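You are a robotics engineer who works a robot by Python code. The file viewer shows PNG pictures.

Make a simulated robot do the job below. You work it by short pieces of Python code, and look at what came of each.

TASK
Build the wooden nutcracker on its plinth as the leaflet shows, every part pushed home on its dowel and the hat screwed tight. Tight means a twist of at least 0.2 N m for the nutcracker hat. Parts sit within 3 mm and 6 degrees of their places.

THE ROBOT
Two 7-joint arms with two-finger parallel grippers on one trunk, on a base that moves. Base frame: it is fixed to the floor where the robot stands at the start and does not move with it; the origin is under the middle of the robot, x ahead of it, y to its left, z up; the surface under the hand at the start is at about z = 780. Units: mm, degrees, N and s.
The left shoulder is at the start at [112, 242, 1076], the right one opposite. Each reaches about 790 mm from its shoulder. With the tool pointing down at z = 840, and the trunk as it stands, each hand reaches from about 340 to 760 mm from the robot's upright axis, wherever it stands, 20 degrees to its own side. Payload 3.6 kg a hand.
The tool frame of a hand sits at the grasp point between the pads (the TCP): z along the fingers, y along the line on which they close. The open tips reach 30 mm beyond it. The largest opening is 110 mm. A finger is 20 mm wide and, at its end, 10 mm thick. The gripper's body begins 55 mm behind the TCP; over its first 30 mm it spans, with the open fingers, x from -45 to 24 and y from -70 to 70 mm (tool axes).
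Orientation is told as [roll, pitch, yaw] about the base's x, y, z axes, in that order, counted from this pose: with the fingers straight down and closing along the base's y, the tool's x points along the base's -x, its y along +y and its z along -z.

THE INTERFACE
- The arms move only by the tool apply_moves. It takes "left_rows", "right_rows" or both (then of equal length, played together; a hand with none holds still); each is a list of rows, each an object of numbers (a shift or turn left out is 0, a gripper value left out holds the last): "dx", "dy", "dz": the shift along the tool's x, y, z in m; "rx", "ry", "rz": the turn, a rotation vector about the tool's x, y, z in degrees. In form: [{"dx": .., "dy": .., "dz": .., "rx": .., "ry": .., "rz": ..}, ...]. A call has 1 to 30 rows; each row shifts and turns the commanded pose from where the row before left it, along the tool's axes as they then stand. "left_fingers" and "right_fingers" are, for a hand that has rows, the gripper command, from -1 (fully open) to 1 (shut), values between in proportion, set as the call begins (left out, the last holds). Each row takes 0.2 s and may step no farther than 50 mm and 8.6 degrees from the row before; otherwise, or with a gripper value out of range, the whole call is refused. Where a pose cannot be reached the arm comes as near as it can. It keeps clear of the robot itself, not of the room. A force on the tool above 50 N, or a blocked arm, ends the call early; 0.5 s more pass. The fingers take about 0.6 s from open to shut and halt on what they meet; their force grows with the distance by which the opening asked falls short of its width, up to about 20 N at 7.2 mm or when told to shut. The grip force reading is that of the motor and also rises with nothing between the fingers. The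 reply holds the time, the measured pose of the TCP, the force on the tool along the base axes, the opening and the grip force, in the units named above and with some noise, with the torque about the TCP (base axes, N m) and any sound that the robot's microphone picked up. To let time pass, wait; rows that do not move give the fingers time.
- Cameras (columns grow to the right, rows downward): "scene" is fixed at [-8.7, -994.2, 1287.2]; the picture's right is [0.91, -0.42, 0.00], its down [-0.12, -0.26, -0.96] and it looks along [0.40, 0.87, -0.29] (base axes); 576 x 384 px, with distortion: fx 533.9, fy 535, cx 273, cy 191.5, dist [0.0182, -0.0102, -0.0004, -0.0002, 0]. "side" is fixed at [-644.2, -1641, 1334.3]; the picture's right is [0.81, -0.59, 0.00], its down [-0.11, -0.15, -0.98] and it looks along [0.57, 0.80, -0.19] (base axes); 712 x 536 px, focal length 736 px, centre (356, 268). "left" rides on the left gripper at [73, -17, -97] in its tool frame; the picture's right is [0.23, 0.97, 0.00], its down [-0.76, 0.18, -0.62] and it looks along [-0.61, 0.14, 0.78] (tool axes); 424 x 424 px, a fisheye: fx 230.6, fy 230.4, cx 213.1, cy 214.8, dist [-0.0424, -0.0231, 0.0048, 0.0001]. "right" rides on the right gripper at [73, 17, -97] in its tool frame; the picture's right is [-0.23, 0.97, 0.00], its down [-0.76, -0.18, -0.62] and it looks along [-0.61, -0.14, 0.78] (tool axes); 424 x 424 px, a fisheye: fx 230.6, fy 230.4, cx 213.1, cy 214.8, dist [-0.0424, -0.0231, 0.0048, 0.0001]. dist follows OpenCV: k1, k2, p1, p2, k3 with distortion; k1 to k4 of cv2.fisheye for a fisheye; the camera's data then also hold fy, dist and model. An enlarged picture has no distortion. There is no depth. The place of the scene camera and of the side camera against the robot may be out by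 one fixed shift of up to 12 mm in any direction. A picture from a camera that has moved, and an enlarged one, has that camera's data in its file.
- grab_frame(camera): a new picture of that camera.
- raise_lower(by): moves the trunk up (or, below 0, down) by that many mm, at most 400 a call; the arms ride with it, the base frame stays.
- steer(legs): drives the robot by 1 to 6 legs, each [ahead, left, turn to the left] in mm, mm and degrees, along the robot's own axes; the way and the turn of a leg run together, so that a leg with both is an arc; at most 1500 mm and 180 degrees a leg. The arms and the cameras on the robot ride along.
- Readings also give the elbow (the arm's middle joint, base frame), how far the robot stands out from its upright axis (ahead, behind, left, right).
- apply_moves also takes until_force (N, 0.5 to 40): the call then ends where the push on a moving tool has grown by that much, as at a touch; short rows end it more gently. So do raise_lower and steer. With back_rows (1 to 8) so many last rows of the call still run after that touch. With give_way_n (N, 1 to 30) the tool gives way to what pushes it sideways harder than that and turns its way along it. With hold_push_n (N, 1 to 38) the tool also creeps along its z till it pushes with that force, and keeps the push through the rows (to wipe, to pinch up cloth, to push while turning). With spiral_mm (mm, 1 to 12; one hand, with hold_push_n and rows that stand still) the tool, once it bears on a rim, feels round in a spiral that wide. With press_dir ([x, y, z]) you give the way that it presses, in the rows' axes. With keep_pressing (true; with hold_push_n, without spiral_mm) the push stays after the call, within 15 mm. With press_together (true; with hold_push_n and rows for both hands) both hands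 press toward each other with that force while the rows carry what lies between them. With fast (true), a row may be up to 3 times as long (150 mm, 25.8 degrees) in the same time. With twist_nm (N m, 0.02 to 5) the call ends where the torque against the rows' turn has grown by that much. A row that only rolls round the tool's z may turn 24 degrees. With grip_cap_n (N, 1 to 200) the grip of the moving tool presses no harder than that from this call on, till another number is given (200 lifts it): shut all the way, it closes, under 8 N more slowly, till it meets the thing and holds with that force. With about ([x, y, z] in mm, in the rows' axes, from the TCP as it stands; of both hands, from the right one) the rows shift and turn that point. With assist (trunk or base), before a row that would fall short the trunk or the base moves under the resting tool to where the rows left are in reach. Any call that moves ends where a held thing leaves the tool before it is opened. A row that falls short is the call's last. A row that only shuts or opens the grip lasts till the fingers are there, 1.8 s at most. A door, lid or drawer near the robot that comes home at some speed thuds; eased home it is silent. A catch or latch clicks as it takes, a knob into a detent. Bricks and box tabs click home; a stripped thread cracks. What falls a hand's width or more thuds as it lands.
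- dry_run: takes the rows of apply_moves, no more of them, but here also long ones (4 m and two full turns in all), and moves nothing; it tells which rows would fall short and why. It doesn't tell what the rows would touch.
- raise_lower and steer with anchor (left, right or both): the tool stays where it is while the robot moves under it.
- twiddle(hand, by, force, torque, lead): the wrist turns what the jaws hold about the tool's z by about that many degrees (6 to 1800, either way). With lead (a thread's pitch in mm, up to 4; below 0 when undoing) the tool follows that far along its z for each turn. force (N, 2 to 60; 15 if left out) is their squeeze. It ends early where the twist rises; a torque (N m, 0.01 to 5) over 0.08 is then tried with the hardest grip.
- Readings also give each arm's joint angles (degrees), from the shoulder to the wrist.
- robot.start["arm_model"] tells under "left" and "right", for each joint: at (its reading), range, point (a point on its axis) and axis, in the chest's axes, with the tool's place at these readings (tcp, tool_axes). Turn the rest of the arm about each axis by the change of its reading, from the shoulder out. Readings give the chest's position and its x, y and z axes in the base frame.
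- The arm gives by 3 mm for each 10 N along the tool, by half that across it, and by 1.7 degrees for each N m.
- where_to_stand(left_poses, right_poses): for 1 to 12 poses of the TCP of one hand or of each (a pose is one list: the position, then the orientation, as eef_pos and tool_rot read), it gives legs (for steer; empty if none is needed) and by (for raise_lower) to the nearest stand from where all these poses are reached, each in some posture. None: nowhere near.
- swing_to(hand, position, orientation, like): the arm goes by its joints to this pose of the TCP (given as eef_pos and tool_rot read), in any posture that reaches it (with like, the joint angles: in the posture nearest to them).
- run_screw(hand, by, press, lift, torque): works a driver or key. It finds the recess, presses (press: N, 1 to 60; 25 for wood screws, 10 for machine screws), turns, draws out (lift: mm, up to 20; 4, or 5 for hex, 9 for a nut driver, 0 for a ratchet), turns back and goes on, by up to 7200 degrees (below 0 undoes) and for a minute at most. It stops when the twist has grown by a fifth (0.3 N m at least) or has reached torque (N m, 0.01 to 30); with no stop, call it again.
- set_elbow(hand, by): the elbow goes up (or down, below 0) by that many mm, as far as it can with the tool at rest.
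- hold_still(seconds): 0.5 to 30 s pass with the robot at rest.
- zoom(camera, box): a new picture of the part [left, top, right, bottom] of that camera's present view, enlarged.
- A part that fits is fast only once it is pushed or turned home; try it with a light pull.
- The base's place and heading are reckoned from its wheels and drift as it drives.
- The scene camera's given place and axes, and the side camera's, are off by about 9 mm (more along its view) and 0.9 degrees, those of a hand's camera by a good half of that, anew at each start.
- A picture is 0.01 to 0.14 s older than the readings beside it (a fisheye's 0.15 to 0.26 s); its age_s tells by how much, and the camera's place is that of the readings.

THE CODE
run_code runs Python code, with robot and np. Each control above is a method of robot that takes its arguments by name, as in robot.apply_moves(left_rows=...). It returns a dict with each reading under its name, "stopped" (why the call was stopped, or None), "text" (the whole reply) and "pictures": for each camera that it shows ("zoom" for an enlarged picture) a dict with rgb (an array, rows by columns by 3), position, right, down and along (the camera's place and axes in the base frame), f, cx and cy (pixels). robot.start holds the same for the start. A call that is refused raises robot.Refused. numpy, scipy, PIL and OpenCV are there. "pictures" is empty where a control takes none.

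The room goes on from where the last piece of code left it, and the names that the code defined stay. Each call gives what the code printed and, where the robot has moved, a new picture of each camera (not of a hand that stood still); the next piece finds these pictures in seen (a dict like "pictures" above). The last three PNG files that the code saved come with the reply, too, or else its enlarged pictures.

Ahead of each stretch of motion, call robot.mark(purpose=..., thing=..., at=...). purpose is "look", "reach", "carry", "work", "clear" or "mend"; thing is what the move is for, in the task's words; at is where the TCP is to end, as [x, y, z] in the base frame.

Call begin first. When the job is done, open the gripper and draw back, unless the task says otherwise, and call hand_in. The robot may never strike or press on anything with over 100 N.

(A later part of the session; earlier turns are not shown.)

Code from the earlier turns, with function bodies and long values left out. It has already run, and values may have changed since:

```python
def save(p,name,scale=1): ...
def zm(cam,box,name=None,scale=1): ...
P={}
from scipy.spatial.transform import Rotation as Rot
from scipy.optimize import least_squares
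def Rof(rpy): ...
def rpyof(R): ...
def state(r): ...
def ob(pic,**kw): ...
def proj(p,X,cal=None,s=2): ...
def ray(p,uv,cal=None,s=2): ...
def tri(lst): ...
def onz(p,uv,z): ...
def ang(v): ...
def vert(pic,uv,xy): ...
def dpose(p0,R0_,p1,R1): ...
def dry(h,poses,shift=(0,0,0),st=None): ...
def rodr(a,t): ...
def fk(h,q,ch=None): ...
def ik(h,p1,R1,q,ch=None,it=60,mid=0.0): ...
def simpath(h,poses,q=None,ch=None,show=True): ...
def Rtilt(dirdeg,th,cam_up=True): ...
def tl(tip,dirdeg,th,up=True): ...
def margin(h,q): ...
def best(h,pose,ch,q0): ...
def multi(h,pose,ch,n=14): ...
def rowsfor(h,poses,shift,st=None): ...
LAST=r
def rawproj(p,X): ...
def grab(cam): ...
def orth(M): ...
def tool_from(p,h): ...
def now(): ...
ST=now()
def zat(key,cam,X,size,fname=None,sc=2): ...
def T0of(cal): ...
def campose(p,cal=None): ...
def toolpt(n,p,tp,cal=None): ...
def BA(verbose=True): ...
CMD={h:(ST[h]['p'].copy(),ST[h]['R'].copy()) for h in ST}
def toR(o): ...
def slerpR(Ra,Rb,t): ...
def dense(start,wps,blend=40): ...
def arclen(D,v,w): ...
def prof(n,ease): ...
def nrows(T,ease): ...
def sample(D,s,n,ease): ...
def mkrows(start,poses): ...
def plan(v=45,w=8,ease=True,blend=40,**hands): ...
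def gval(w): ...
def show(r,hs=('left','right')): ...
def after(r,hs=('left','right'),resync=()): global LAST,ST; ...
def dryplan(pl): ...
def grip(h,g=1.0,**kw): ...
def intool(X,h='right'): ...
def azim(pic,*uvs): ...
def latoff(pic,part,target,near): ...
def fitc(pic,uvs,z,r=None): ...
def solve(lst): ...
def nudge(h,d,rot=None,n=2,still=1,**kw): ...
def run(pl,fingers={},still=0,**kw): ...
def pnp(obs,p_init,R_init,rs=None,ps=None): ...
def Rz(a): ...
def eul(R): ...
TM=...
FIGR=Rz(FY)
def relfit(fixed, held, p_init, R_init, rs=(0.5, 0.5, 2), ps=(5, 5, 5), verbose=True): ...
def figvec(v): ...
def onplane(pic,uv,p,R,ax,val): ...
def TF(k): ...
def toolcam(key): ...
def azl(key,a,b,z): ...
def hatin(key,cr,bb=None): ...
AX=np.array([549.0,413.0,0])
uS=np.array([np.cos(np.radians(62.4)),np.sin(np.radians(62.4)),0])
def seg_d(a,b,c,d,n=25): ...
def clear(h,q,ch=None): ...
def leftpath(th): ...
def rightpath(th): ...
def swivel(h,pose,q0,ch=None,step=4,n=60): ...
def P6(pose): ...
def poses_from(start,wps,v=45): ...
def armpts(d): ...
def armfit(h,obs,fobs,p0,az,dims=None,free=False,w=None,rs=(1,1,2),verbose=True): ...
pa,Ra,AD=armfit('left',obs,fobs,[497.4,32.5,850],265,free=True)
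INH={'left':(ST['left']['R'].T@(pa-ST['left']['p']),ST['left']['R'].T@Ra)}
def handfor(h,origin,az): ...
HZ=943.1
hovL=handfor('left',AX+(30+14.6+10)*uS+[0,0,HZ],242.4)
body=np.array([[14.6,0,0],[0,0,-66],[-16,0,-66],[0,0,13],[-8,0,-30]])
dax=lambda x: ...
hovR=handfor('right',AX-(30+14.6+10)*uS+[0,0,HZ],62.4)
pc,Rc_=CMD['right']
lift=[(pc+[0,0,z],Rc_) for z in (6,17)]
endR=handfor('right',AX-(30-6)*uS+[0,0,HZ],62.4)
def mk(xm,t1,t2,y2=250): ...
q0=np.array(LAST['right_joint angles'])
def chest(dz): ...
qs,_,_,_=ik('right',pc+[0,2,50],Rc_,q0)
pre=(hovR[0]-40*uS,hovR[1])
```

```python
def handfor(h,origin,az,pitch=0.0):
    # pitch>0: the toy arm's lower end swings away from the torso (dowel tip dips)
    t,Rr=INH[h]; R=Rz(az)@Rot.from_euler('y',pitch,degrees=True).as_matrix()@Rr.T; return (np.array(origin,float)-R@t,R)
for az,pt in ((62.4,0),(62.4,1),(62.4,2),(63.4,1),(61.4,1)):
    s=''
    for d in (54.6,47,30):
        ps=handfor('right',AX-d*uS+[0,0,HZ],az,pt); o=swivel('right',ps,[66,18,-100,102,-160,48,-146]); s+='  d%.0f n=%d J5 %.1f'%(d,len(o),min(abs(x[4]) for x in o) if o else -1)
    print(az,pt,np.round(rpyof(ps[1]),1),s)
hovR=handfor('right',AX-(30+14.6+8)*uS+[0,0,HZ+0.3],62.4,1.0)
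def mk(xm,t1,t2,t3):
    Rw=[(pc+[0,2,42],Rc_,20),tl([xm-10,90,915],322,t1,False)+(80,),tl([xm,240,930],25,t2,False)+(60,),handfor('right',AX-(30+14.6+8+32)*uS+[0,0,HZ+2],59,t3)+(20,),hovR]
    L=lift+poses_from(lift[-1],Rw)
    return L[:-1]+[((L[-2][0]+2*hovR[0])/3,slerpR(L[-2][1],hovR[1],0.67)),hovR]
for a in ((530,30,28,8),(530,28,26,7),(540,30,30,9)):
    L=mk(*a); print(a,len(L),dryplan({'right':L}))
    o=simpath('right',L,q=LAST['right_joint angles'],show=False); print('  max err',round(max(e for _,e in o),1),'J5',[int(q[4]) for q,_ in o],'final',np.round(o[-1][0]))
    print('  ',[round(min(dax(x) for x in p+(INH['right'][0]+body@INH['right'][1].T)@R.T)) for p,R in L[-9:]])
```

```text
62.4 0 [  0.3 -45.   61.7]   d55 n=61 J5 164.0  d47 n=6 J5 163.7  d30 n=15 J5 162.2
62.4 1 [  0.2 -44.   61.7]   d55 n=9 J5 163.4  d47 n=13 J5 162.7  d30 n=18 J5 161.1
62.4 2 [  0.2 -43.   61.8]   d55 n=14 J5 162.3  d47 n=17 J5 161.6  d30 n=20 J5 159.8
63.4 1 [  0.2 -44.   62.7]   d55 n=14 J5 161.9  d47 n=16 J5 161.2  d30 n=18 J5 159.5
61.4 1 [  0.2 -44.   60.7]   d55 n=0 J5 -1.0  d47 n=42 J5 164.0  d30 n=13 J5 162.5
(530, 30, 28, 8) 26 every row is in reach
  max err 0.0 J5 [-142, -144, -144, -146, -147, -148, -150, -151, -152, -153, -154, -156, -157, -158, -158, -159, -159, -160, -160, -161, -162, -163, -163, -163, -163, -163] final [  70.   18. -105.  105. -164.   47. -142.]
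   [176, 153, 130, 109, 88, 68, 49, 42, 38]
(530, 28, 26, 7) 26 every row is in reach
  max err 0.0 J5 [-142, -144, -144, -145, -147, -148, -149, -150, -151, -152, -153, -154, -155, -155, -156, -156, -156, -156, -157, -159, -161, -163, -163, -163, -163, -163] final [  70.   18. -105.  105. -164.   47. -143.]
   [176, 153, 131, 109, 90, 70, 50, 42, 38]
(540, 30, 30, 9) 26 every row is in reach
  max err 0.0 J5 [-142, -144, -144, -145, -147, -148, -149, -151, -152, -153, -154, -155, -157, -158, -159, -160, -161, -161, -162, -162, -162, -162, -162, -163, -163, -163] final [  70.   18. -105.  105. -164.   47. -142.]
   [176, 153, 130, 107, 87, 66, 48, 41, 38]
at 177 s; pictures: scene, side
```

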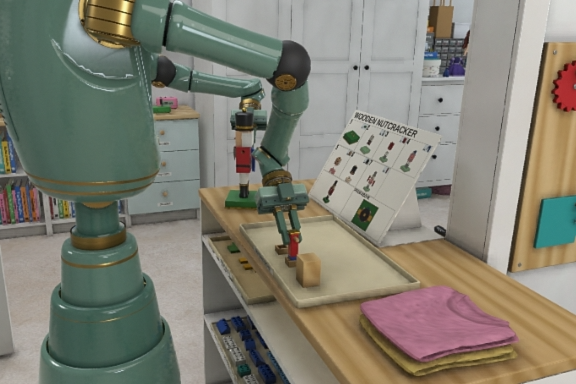

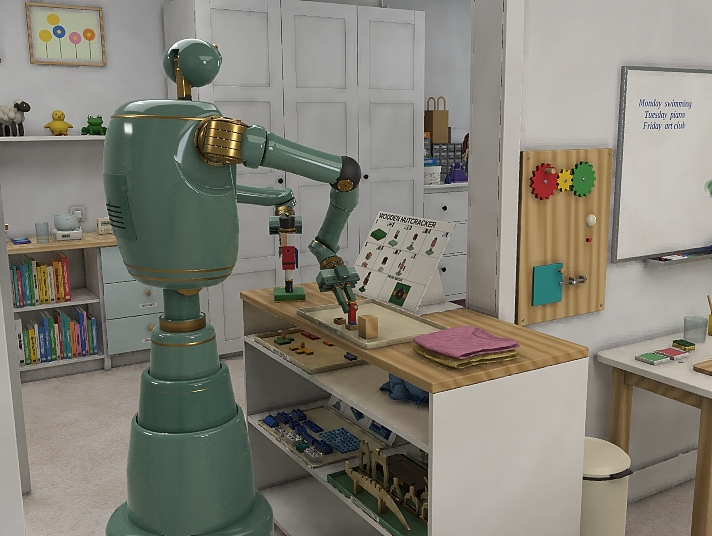

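```python
hovR=handfor('right',AX-(30+14.6+8)*uS+[0,0,HZ+0.3],62.9,1.0)
L=mk(530,28,26,7); txt=dryplan({'right':L}); print(txt)
if 'every row' in txt:
    robot.mark(purpose='carry',thing='nutcracker arm',at=[float(x) for x in hovR[0]])
    r=run({'right':L},still=1); print(r['right_eef_pos'],r['right_elbow'],r['chest position'])
    zat('r75','right',AX-40*uS+[0,0,925],110,'a.png'); zat('r76','right',AX-30*uS+[0,0,860],200,'b.png'); zat('s75','scene',AX+[0,0,930],200,'c.png')
```

```text
every row is in reach
t 182.8 stopped: None
  right pos [508.93 337.46 952.28] rot [  0.04 -44.24  62.26] err [-1.23 -1.16  1.77] F [-0.5, -0.1, -0.4] T [-0.01, 0.02, 0.02] w 17.2 gf 19.5 q [72, 18, -108, 105, -164, 46, -139]
  > right joints allow a turn about the tool's z of: [350.0, -30.0]
[510.8, 338.1, 950.9] [443.5, -52.0, 1184.2] [142.5, 260.3, 1303.4]
at 183 s; pictures: scene, right, side, a.png, b.png, c.png
```

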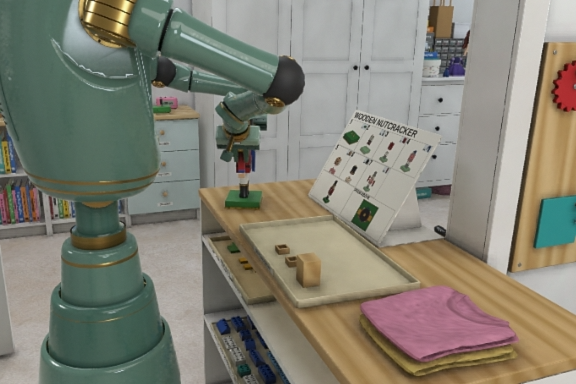

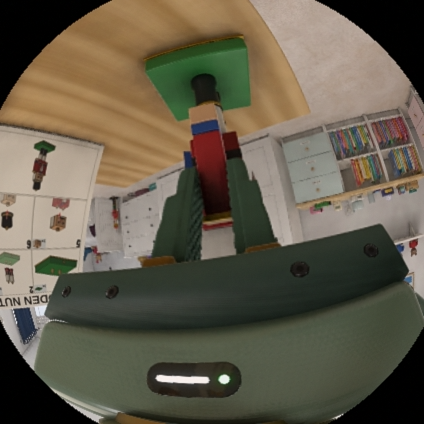

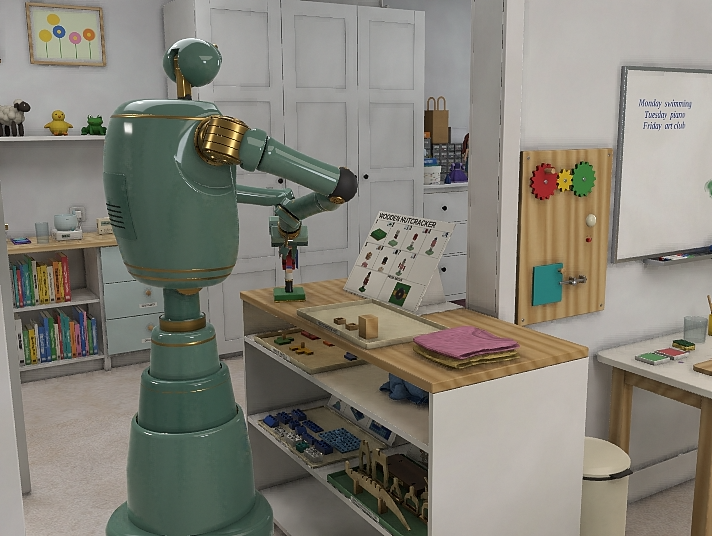

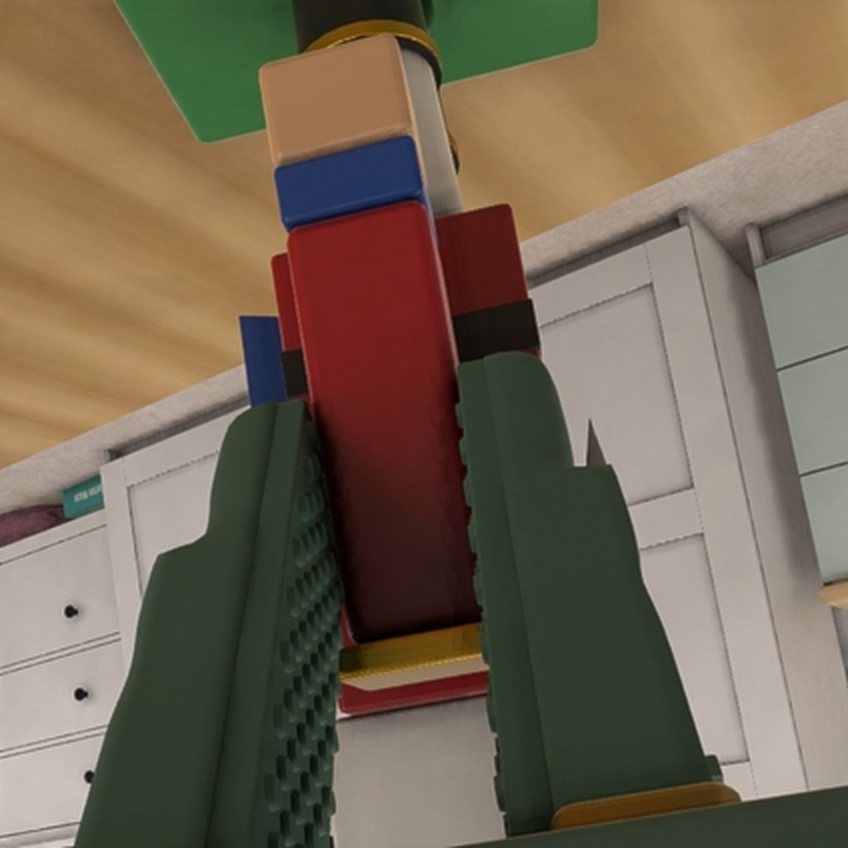

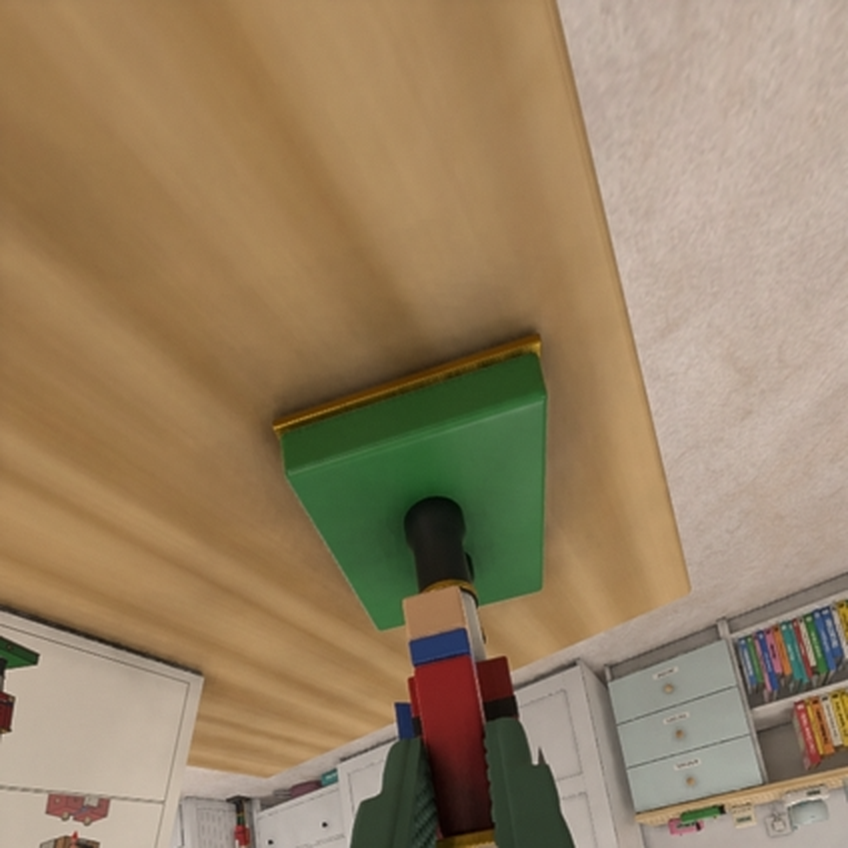

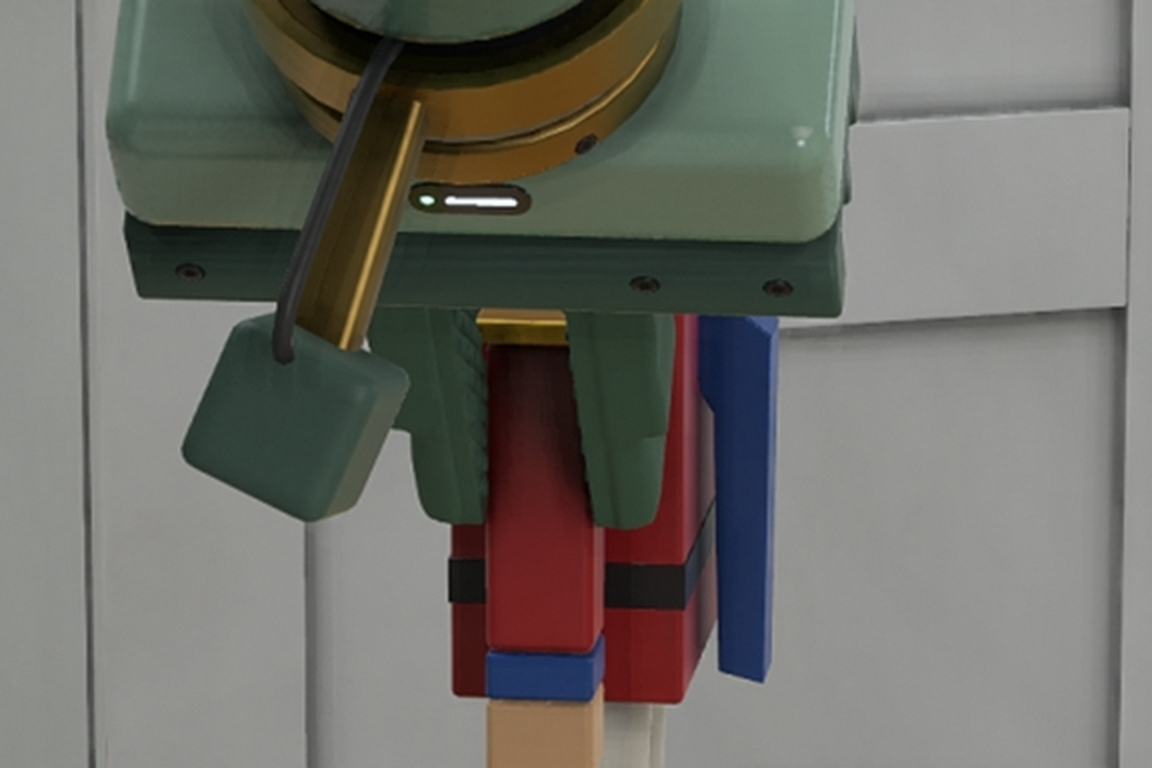

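```python
print(TM)
nrm=-uS
def onface(key,uv,off):
    o,d=ray(P[key],uv); t=((AX+off*nrm-o)@nrm)/(d@nrm); X=o+t*d; return np.round([(X-AX)@FIGR[:,0],X[2]],2)
for nm,uv in (('top L',(400,218)),('top R',(708,224)),('hole',(551,328)),('hole top',(551,292)),('hole bot',(551,364)),('hole l',(514,328)),('hole r',(588,328)),('belt TL',(395,602)),('belt TR',(708,611)),('belt BL',(395,660)),('belt BR',(707,671)),('edge L',(400,500)),('edge R',(707,500))): print(nm,onface('s74',uv,30))
for nm,uv in (('bot L',(452,695)),('bot R',(683,704)),('belt TL',(448,558)),('belt BR',(685,610))): print(nm,onface('s75',uv,30))
zat('r77','right',AX-35*uS+[0,0,918],85,'a.png'); zat('l77','left',AX+35*uS+[0,0,918],85,'b.png'); zat('s77','scene',AX-35*uS+[0,0,915],110,'c.png')
zat('l78','left',AX+30*uS+[0,0,840],170); zat('d77','side',AX-35*uS+[0,0,915],150)
```

```text
{'T1': (0, 16, 87.6), 'T2': (0, -16, 87.6), 'FL': (19.7, 29.7, 75.8), 'BL': (-19.7, 29.7, 75.8), 'FR': (19.7, -29.7, 75.8), 'BR': (-19.7, -29.7, 75.8), 'bFL': (19.7, 29.7, 0.2), 'bFR': (19.7, -29.7, 0.2), 'bBL': (-19.7, 29.7, 0.2), 'bBR': (-19.7, -29.7, 0.2)}
top L [ 18.76 957.69]
top R [-20.92 957.94]
hole [ -0.67 943.75]
hole top [ -0.68 948.49]
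hole bot [ -0.66 939.  ]
hole l [  4.11 943.62]
hole r [ -5.45 943.88]
belt TL [ 19.72 906.84]
belt TR [-21.   906.76]
belt BL [ 19.77 899.07]
belt BR [-20.89 898.73]
edge L [ 18.99 920.46]
edge R [-20.85 921.54]
bot L [ 18.97 882.64]
bot R [-20.76 882.18]
belt TL [ 19.51 906.84]
belt BR [-21.08 898.81]
at 183 s; pictures: a.png, b.png, c.png
```

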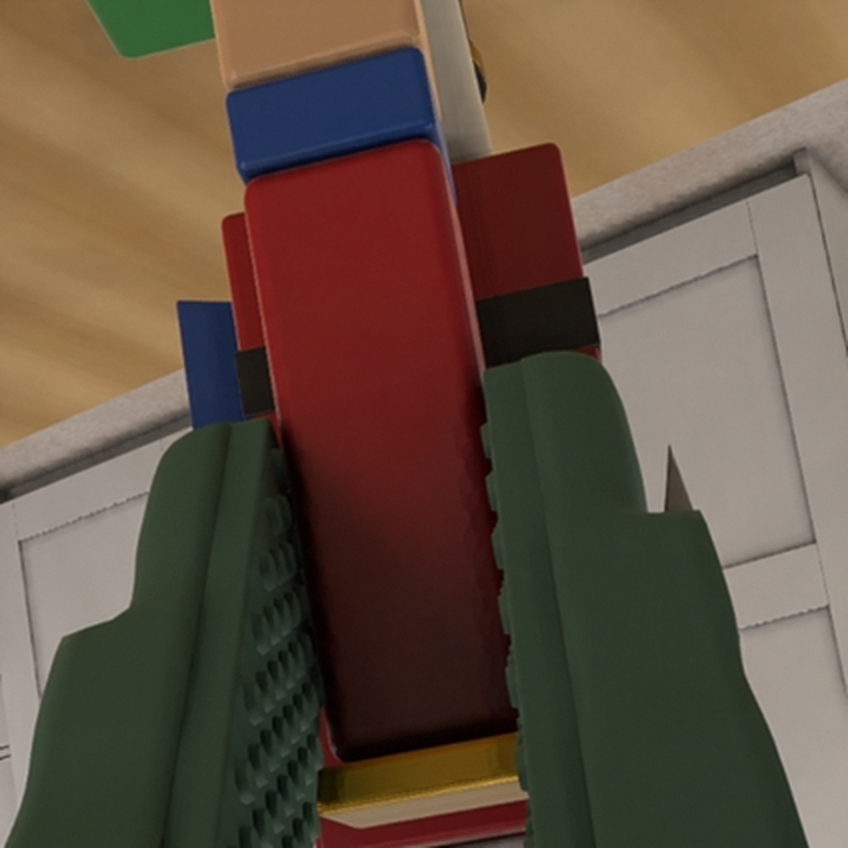

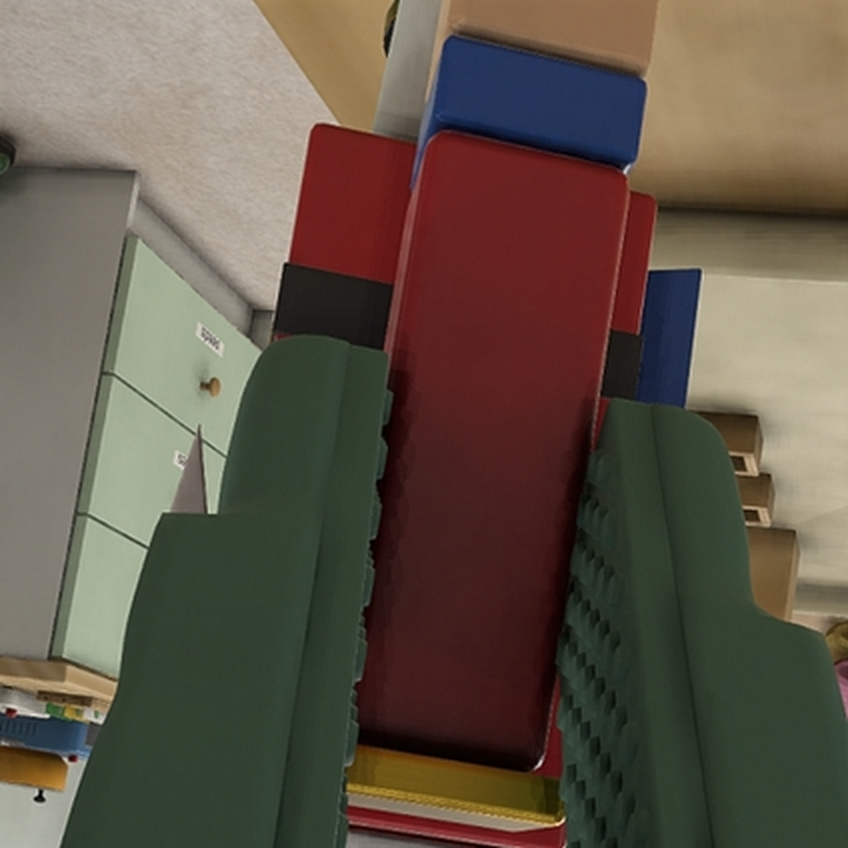

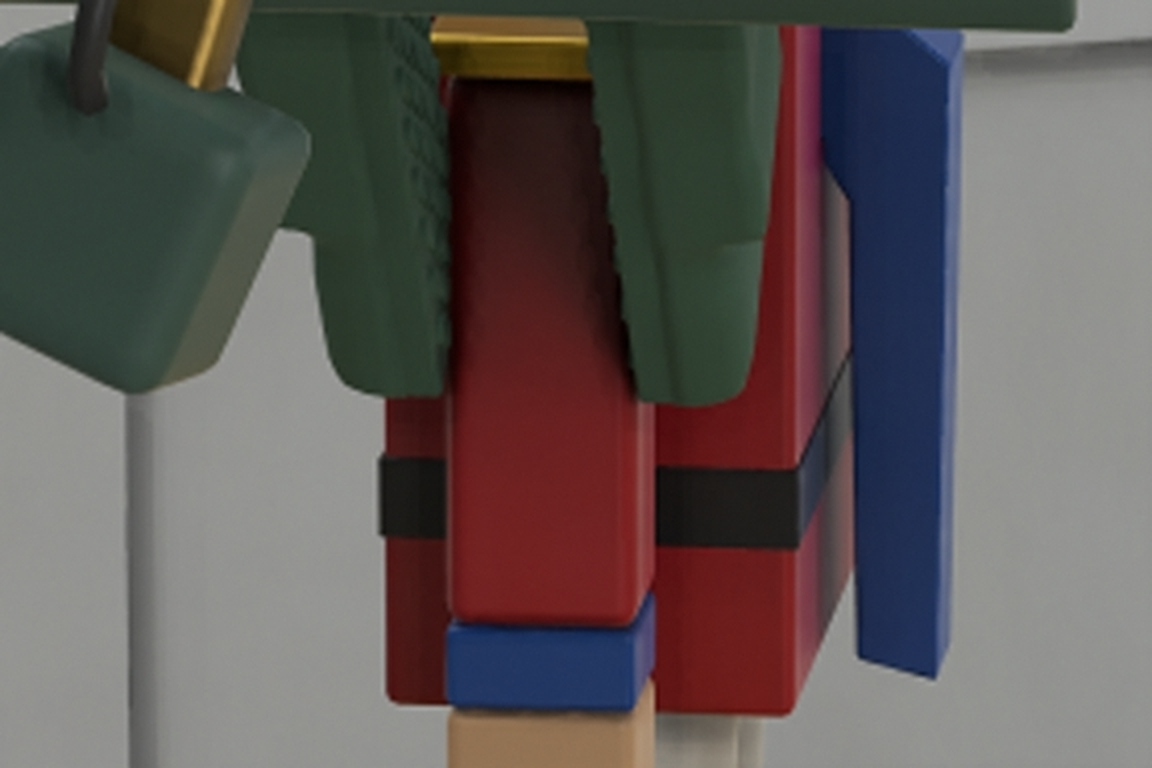

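```python
PW,PD=48.3,54.5
def sidepts(sg):   # sg=+1 near (figure's left), -1 far
    return {'bF':(19.8,29.9*sg,0.1),'bB':(-19.8,29.9*sg,0.1),'lF':(20.4,30.4*sg,16.6),'lB':(-20.4,30.4*sg,16.6),'uF':(20.4,30.4*sg,24.6),'uB':(-20.4,30.4*sg,24.6),
            'pnF':(PW,PD*sg,-75.2),'pnB':(-PW,PD*sg,-75.2),'pfF':(PW,-PD*sg,-75.2),'pfB':(-PW,-PD*sg,-75.2)}
def fitside(h,tobs,aobs,verbose=True,INHsd=0.4):
    sg=1 if h=='right' else -1; T=sidepts(sg); m=armpts(AD); st=ST[h]
    pa0=st['p']+st['R']@INH[h][0]; Ra0=st['R']@INH[h][1]; pt0=AX+[0,0,881.0]; Rt0=Rz(152.4)
    cams=sorted({P[o[0]]['cam'] for o in tobs+aobs}-{h}); rv=lambda v:Rot.from_rotvec(np.radians(v)).as_matrix()
    def res(x):
        pa,Ra=pa0+x[:3],rv(x[3:6])@Ra0; pt,Rt=pt0+x[6:9],rv(x[9:12])@Rt0; r=[]
        pp,Rp=pt+x[12:15],rv(x[15:18])@Rt
        def pr(pic,X):
            p=P[pic]
            if p['cam']!=h: i=20+3*cams.index(p['cam']); X=X+x[i:i+3]
            o,Rc=campose(p); return proj(p,X),np.hypot(1.2,0.15*2*p['f']/((X-o)@Rc[:,2]))
        def add(pic,f,k,uv):
            if isinstance(k,tuple):
                (A,s),(B,_)=pr(pic,f(k[0])),pr(pic,f(k[1])); d=(B-A)/np.linalg.norm(B-A); r.extend((d[0]*(u[1]-A[1])-d[1]*(u[0]-A[0]))/s for u in uv)
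            else: U,s=pr(pic,f(k)); r.extend((U-uv)/s)
        ft=lambda k:(pp+Rp@(np.array(T[k])*[1+x[18]/PW,1+x[19]/PD,1]) if k[0]=='p' else pt+Rt@T[k])
        for pic,k,uv in tobs: add(pic,ft,k,uv)
        for pic,k,uv in aobs: add(pic,lambda k:pa+Ra@m[k],k,uv)
        res.n=len(r)
        r+=list(x[:3]/INHsd)+list(x[3:6]/0.3)+list(x[6:9]/3)+list(x[9:12]/[0.5,0.5,1.5])+list(x[12:15]/0.5)+list(x[15:18]/[0.4,0.4,1.2])+list(x[18:20]/0.6)+list(x[20:]/3)
        return np.array(r)
    def out(x):
        pa,Ra=pa0+x[:3],rv(x[3:6])@Ra0; pt,Rt=pt0+x[6:9],rv(x[9:12])@Rt0
        hole=pt+Rt@[0,30*sg,61.5]; Rh=Rt@Rz(-90*sg)   # hole frame: X into the torso
        return np.r_[Rh.T@(pa+Ra@m['d']-hole),eul(Rh.T@Ra)],Rh,hole
    s=least_squares(res,np.zeros(20+3*len(cams))); C=np.linalg.inv(s.jac.T@s.jac); o,Rh,hole=out(s.x)
    J=np.array([(out(s.x+1e-3*e)[0]-o)/1e-3 for e in np.eye(len(s.x))]).T; sd=np.sqrt(np.diag(J@C@J.T))
    if verbose:
        print(h,'res',np.round(s.fun[:res.n],1)); print('  dowel tip in hole frame (in,left,up)',o[:3],'+-',sd[:3],' rot',o[3:],'+-',sd[3:]); print('  slip',s.x[:6],'torso',s.x[6:12],'plinth',s.x[12:20],'hole',hole)
    return o,Rh
tR=[('r77','bB',(221,215)),('r77','bF',(557,141)),('r77','lB',(235,351)),('r77','lF',(588,277)),('r77','uB',(243,417)),('r77','uF',(600,346)),
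    ('r76','pnB',(286,474)),('r76','pnF',(546,400)),('r76','pfF',(542,592)),('r76','pfB',(379,631)),
    ('s77','bF',(386,702)),('s77','bB',(795,717)),('s77','uF',(379,456)),('s77','lF',(379,536)),('s77','uB',(799,469)),('s77','lB',(798,549))]
aR=[('r77','bom',(243,181)),('r77','bop',(435,135)),('r77','tom',(332,764)),('r77',('uom','uop'),[(319,772),(513,732)]),('r77',('eom','eop'),[(319,811),(520,772)]),('r77',('eim','eip'),[(365,828),(525,797)]),
    ('s77','bop',(448,620)),('s77','bom',(637,627)),('s77',('uom','uop'),[(445,77),(590,81)]),('s77',('eom','eop'),[(435,37),(585,41)])]
oR,RhR=fitside('right',tR,aR)
oR2,_=fitside('right',tR[:10],aR[:6])
tL=[('l77','bF',(311,122)),('l77','bB',(658,196)),('l77','lF',(285,262)),('l77','lB',(642,336)),('l77','uF',(274,335)),('l77','uB',(634,401)),
    ('l74','pnF',(369,312)),('l74','pnB',(600,378)),('l74','pfF',(377,471)),('l74','pfB',(523,506))]
aL=[('l77','bom',(430,126)),('l77','bop',(629,171)),('l77','top',(543,776)),('l77',('uom','uop'),[(356,744),(560,779)]),('l77',('eom','eop'),[(348,786),(562,822)])]
print('left moved since l74:',P['l77']['st']['left']['p']-P['l74']['st']['left']['p'])
save(P['l78'],'a.png',2); save(P['d77'],'b.png',2)
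oL,RhL=fitside('left',tL[:6],aL)
```

```text
right res [-0.4  0.9 -0.7  0.3 -0.1 -0.6 -1.  -1.1  1.2 -0.6 -0.7 -1.9  0.5  1.2  0.7 -0.8 -1.5  0.3  0.1 -0.1 -0.2 -1.4 -1.5 -1.2 -0.  -0.9 -0.1 -0.6  0.4  0.4  0.5
  0.8  0.3  0.6 -0.6  0.7  1.6  1.1  2.  -0.1 -0.9 -2.4  1.3 -0.1  2.1  1.2 -1.2  0.5  0.   0.2  0.3  0.5]
  dowel tip in hole frame (in,left,up) [-12.21  -0.19   0.88] +- [0.64 0.3  0.22]  rot [-0.02 -0.11  1.51] +- [0.23 0.38 0.57]
  slip [-0.25 -0.37 -0.08  0.29  0.36 -0.  ] torso [ 0.39  1.41  1.16 -0.51  0.62 -1.14] plinth [-0.02 -0.29 -0.23  0.14  0.37  0.65  0.22  0.18] hole [535.64 388.65 944.04]
right res [-0.6  0.7  0.6  0.5 -0.7 -0.4 -0.1 -0.3  0.4 -0.   0.1 -0.8  0.5  1.1  0.8 -1.  -1.2  0.4  0.2 -0.  -0.1  0.5 -1.1  0.5  1.5  0.8  2.3  0.3 -0.6 -1.9  1.5
  0.2]
  dowel tip in hole frame (in,left,up) [-10.81  -0.05   0.24] +- [0.77 0.34 0.3 ]  rot [-0.4   0.03  1.38] +- [0.27 0.4  0.6 ]
  slip [-0.22 -0.37 -0.13  0.29  0.26 -0.01] torso [-0.39  0.48  1.91 -0.21  0.8  -1.02] plinth [ 0.22 -0.32 -0.2  -0.01  0.2   0.58  0.04 -0.11] hole [535.1  387.37 944.7 ]
left moved since l74: [-0.02  0.   -0.09]
left res [ 0.8  0.8 -0.8  0.3 -0.5  0.4  1.  -1.  -0.8 -1.2  0.3  0.8  1.   0.7 -0.1 -0.7 -0.9 -1.   0.1  1.1 -1.6 -0.5]
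  dowel tip in hole frame (in,left,up) [-14.48  -0.42   0.49] +- [0.89 0.48 0.32]  rot [ 0.34 -0.2   0.86] +- [0.33 0.53 0.88]
  slip [ 0.15 -0.    0.08  0.02  0.13 -0.06] torso [ 0.69 -0.47  1.33  0.36  0.06 -0.82] plinth [0. 0. 0. 0. 0. 0. 0. 0.] hole [564.03 438.53 943.98]
at 183 s; pictures: a.png, b.png
```

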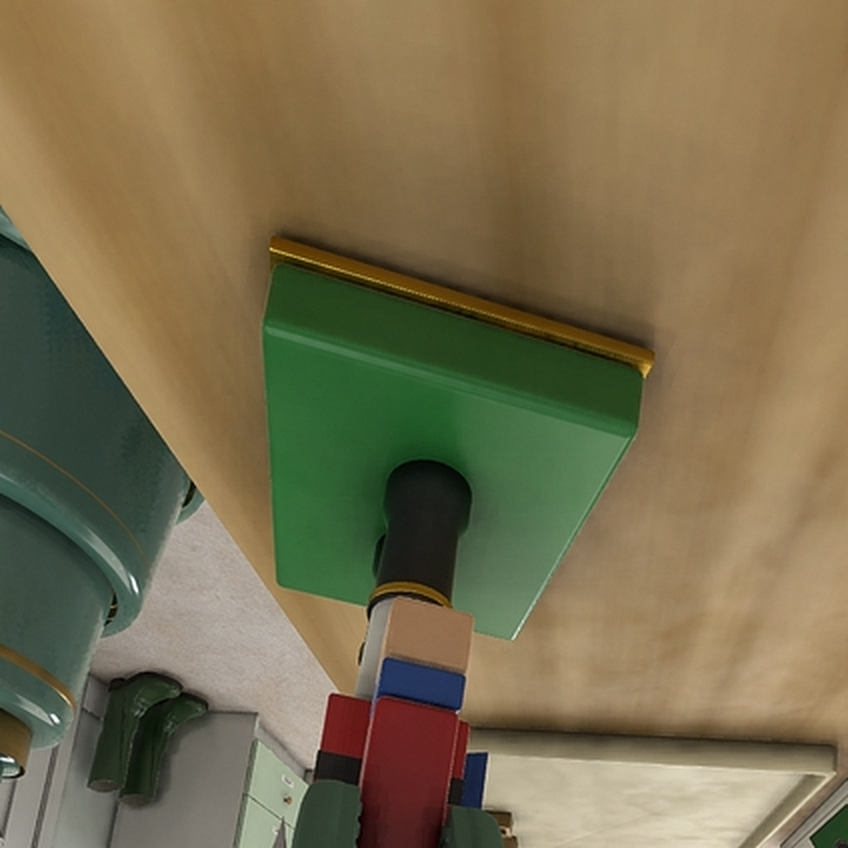

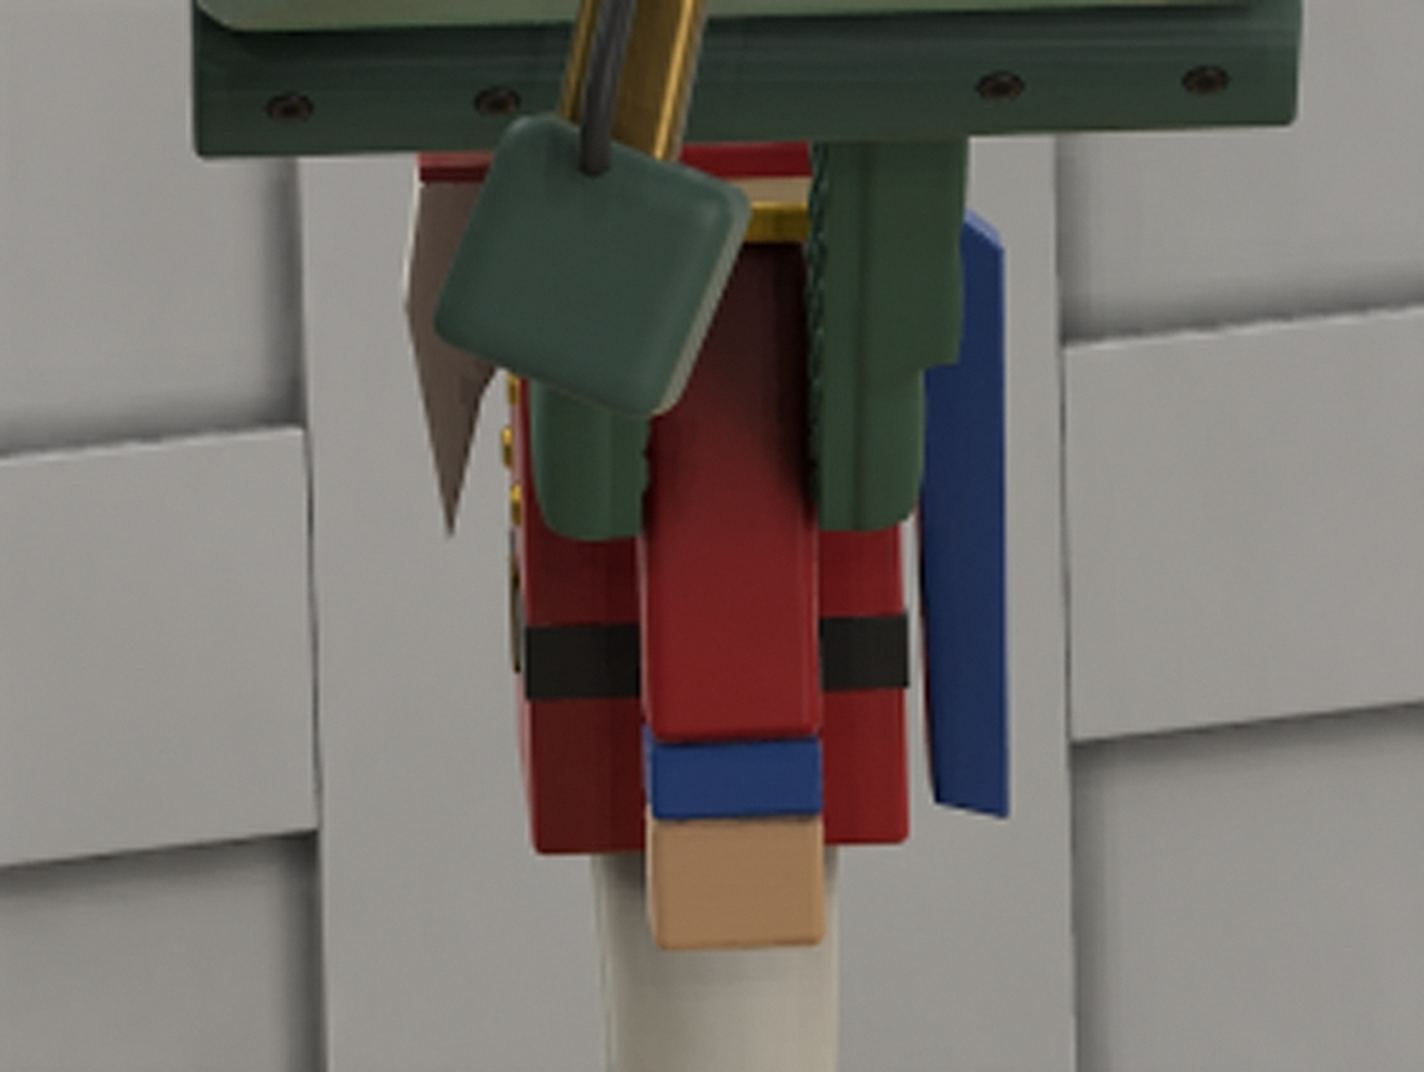

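```python
oL,RhL=fitside('left',tL[:6]+[('l78','pnF',(263,324)),('l78','pnB',(636,436)),('l78','pfF',(277,585)),('l78','pfB',(514,640))],aL)
uI=np.array([np.cos(np.radians(61.8)),np.sin(np.radians(61.8)),0])
def both(dR,dL,n,still=1,**kw):
    pl={h:[(CMD[h][0]+np.array(d,float)*(i+1)/n,CMD[h][1]) for i in range(n)] for h,d in(('right',dR),('left',dL)) if d is not None}
    b={h:ST[h]['p'].copy() for h in pl}; r=run(pl,still=still,**kw)
    for h in pl:
        Rh=RhR if h=='right' else RhL; print('  ',h,'moved (in,left,up)',Rh.T@(ST[h]['p']-b[h]),'force',Rh.T@np.array(r[h+'_ft_force']))
    return r
dR=8.6*uI+[0,0,-0.5]; dL=-(-oL[0]-3.2)*uI+[0,0,-0.4]+RhL[:,1]*(-oL[1]*0.6)
print(dR,dL)
robot.mark(purpose='carry',thing='nutcracker arms',at=[float(x) for x in CMD['right'][0]+dR])
r=both(dR,dL,5)
zat('r79','right',AX-35*uS+[0,0,918],85,'a.png'); zat('l79','left',AX+35*uS+[0,0,918],85,'b.png'); zat('s79','scene',AX-35*uS+[0,0,915],110,'c.png')
zat('l80','left',AX+30*uS+[0,0,840],170); zat('r80','right',AX-30*uS+[0,0,840],170); zat('d79','side',AX-35*uS+[0,0,915],150)
```

```text
left res [ 0.8  0.2 -0.5  0.1 -0.7  0.2  1.  -0.8 -1.  -1.2  0.1  1.  -0.   1.5  1.3 -0.9  0.1 -0.2 -1.5  0.3  1.   0.7 -0.1 -0.7 -0.9 -1.   0.1  1.1 -1.6 -0.5]
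  dowel tip in hole frame (in,left,up) [-14.64  -0.33   0.28] +- [0.79 0.35 0.29]  rot [ 0.25 -0.7   0.87] +- [0.27 0.41 0.62]
  slip [ 0.15 -0.    0.08  0.02  0.13 -0.06] torso [ 0.85 -0.13  1.16  0.76 -0.23 -0.82] plinth [-0.18  0.52 -0.47 -0.02 -0.46  0.55  0.44 -0.16] hole [563.87 438.44 944.06]
[ 4.06  7.58 -0.5 ] [ -5.23 -10.17  -0.4 ]
t 184.4 stopped: None
  right pos [515.95 346.57 951.16] rot [ -0.01 -44.22  62.23] err [1.73 0.36 1.15] F [-0.8, 0.6, 1.1] T [-0.03, 0.01, 0.0] w 17.2 gf 20.1 q [73, 16, -108, 103, -163, 45, -139]
  left pos [586.66 480.98 951.17] rot [   0.53  -45.07 -118.1 ] err [2.07 0.19 2.62] F [0.2, 0.2, 0.4] T [0.02, 0.0, -0.04] w 16.9 gf 21.0 q [54, 37, -57, 63, 139, -109, -68]
  > left joints allow a turn about the tool's z of: [130.0, -260.0]
  > right joints allow a turn about the tool's z of: [350.0, -40.0]
   right moved (in,left,up) [11.37 -1.79 -0.97] force [0.13 1.   1.1 ]
   left moved (in,left,up) [14.32  0.99  0.97] force [-0.28  0.08  0.4 ]
at 184 s; pictures: scene, right, left, side, a.png, b.png, c.png
```

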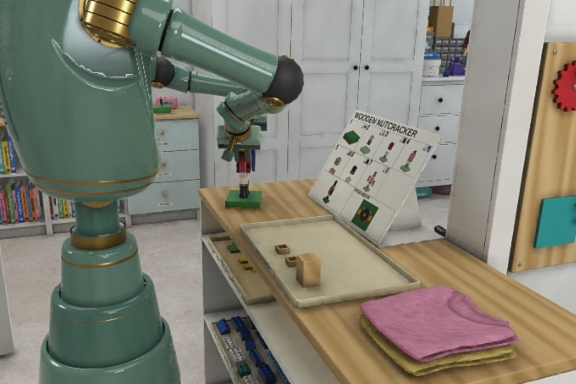

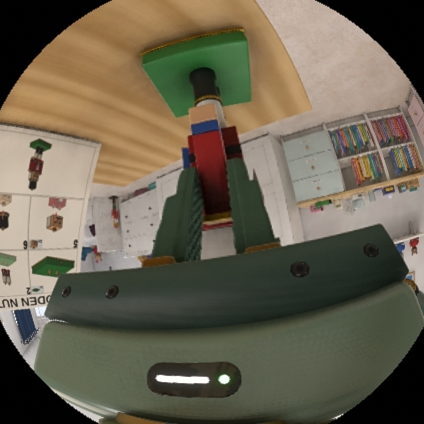

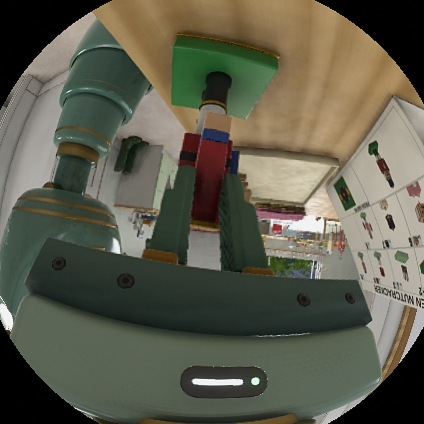

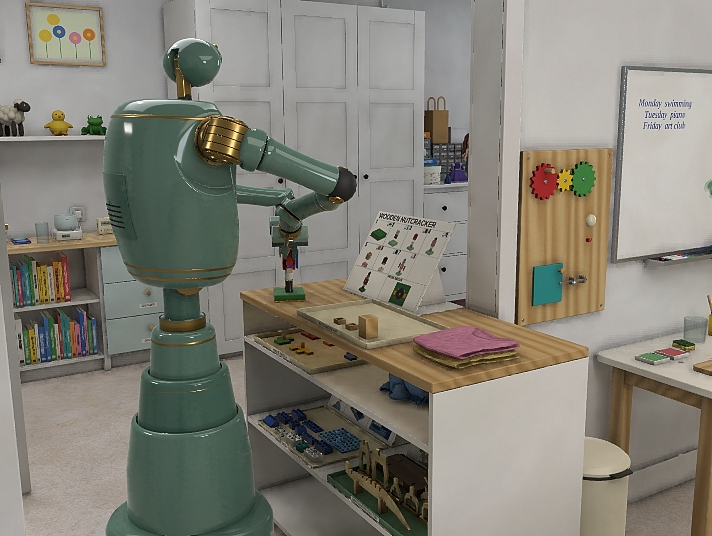

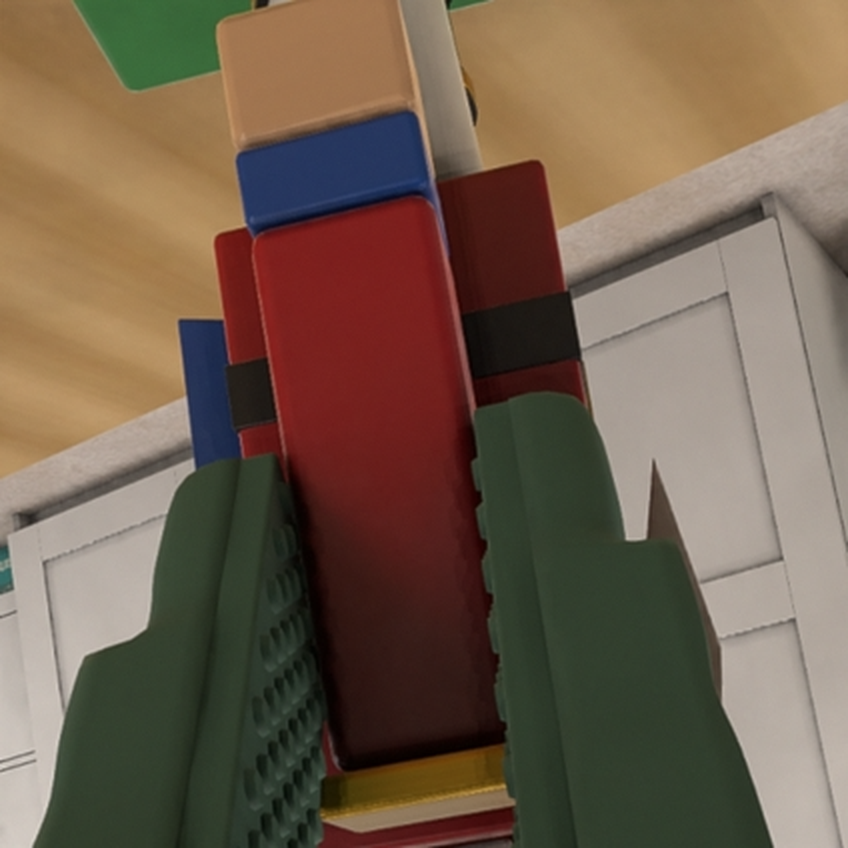

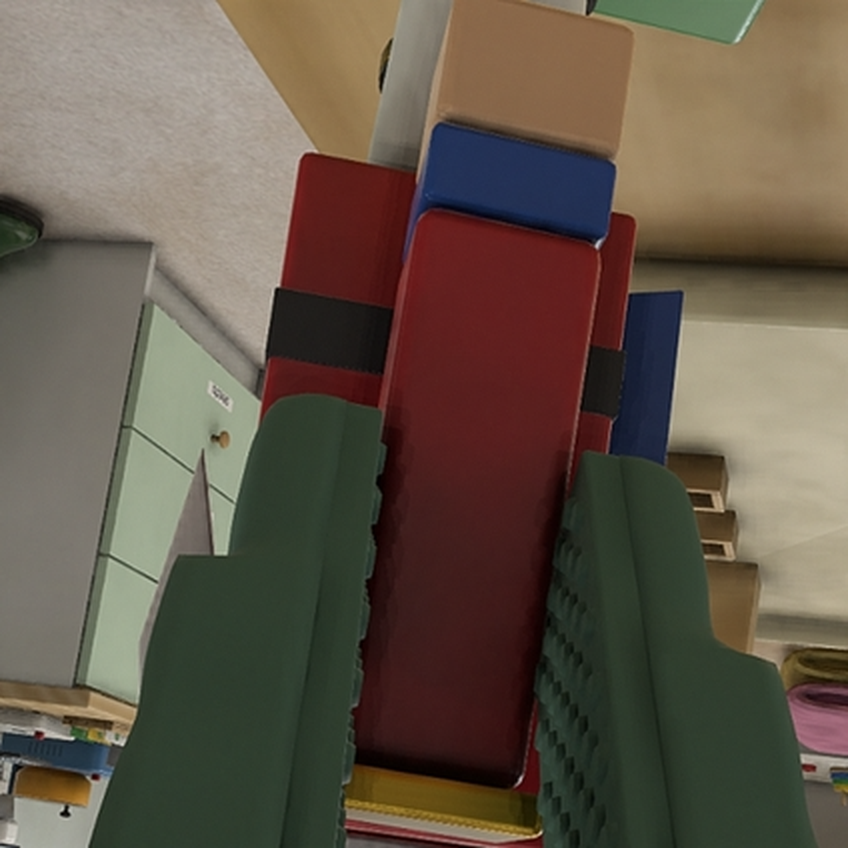

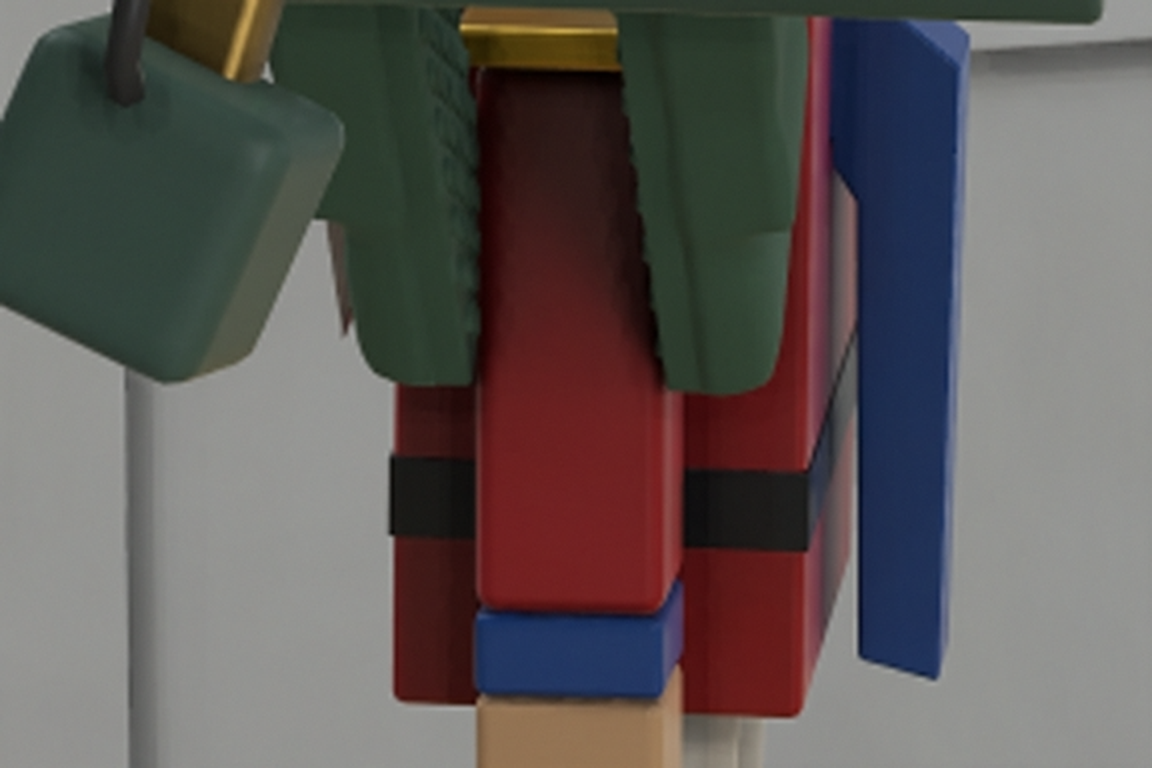

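```python
save(P['l80'],'a.png',2); save(P['r80'],'b.png',2); save(P['d79'],'c.png',2)
tR=[('r79','bB',(213,234)),('r79','bF',(542,158)),('r79','lB',(226,366)),('r79','lF',(571,291)),('r79','uB',(233,431)),('r79','uF',(582,358)),
    ('s79','bF',(394,701)),('s79','bB',(803,718)),('s79','uF',(388,456)),('s79','lF',(388,535)),('s79','uB',(808,471)),('s79','lB',(807,551))]
aR=[('r79','bom',(252,235)),('r79','bop',(430,192)),('r79','tom',(335,773)),('r79',('uom','uop'),[(323,780),(503,743)]),('r79',('eom','eop'),[(323,817),(510,780)]),('r79',('eim','eip'),[(365,833),(513,804)]),
    ('s79','bop',(477,607)),('s79','bom',(665,614)),('s79',('uom','uop'),[(475,67),(618,71)]),('s79',('eom','eop'),[(465,27),(612,31)])]
oR,RhR=fitside('right',tR,aR)
tL=[('l79','bF',(301,151)),('l79','bB',(638,216)),('l79','lF',(274,287)),('l79','lB',(625,351)),('l79','uF',(264,356)),('l79','uB',(617,418))]
aL=[('l79','bom',(419,205)),('l79','bop',(602,246)),('l79','top',(522,792)),('l79',('uom','uop'),[(353,764),(538,796)]),('l79',('eom','eop'),[(346,803),(540,836)])]
oL,RhL=fitside('left',tL,aL)
```

```text
right res [-0.8  0.7 -0.2  0.7 -0.6 -0.3  0.  -0.4  0.9 -0.4  0.6 -0.6  0.  -0.4 -1.2 -1.2  0.  -0.1 -0.1  0.6  0.6  0.3  0.6  0.5  0.1  0.3 -1.2  0.5  1.4  0.9  1.9
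  0.1 -0.4 -2.   1.7  0.3  1.8  0.3 -1.8 -0.6 -0.1 -0.2  0.4  0.4]
  dowel tip in hole frame (in,left,up) [-0.33 -0.25 -0.4 ] +- [0.67 0.27 0.23]  rot [-0.32  0.24  0.8 ] +- [0.27 0.48 0.7 ]
  slip [-0.25 -0.3  -0.13  0.3   0.24 -0.  ] torso [ 1.46  0.8   1.64 -0.08  0.59 -0.5 ] plinth [ 0.  0.  0. -0.  0. -0.  0. -0.] hole [536.96 387.42 944.32]
left res [ 0.   0.4 -0.2  0.7 -0.1 -0.2  0.6  0.1 -0.5 -0.8  0.2 -0.2  1.6  0.6 -0.9 -0.8 -0.8 -0.3 -0.   1.  -1.3 -0.1]
  dowel tip in hole frame (in,left,up) [-1.31  1.43  0.56] +- [0.84 0.35 0.31]  rot [ 0.71 -0.27 -1.18] +- [0.34 0.52 0.86]
  slip [ 0.13  0.01  0.13  0.02  0.08 -0.04] torso [-0.05 -1.41  2.2   0.52  0.34  1.17] plinth [0. 0. 0. 0. 0. 0. 0. 0.] hole [562.66 437.89 944.86]
at 184 s; pictures: a.png, b.png, c.png
```

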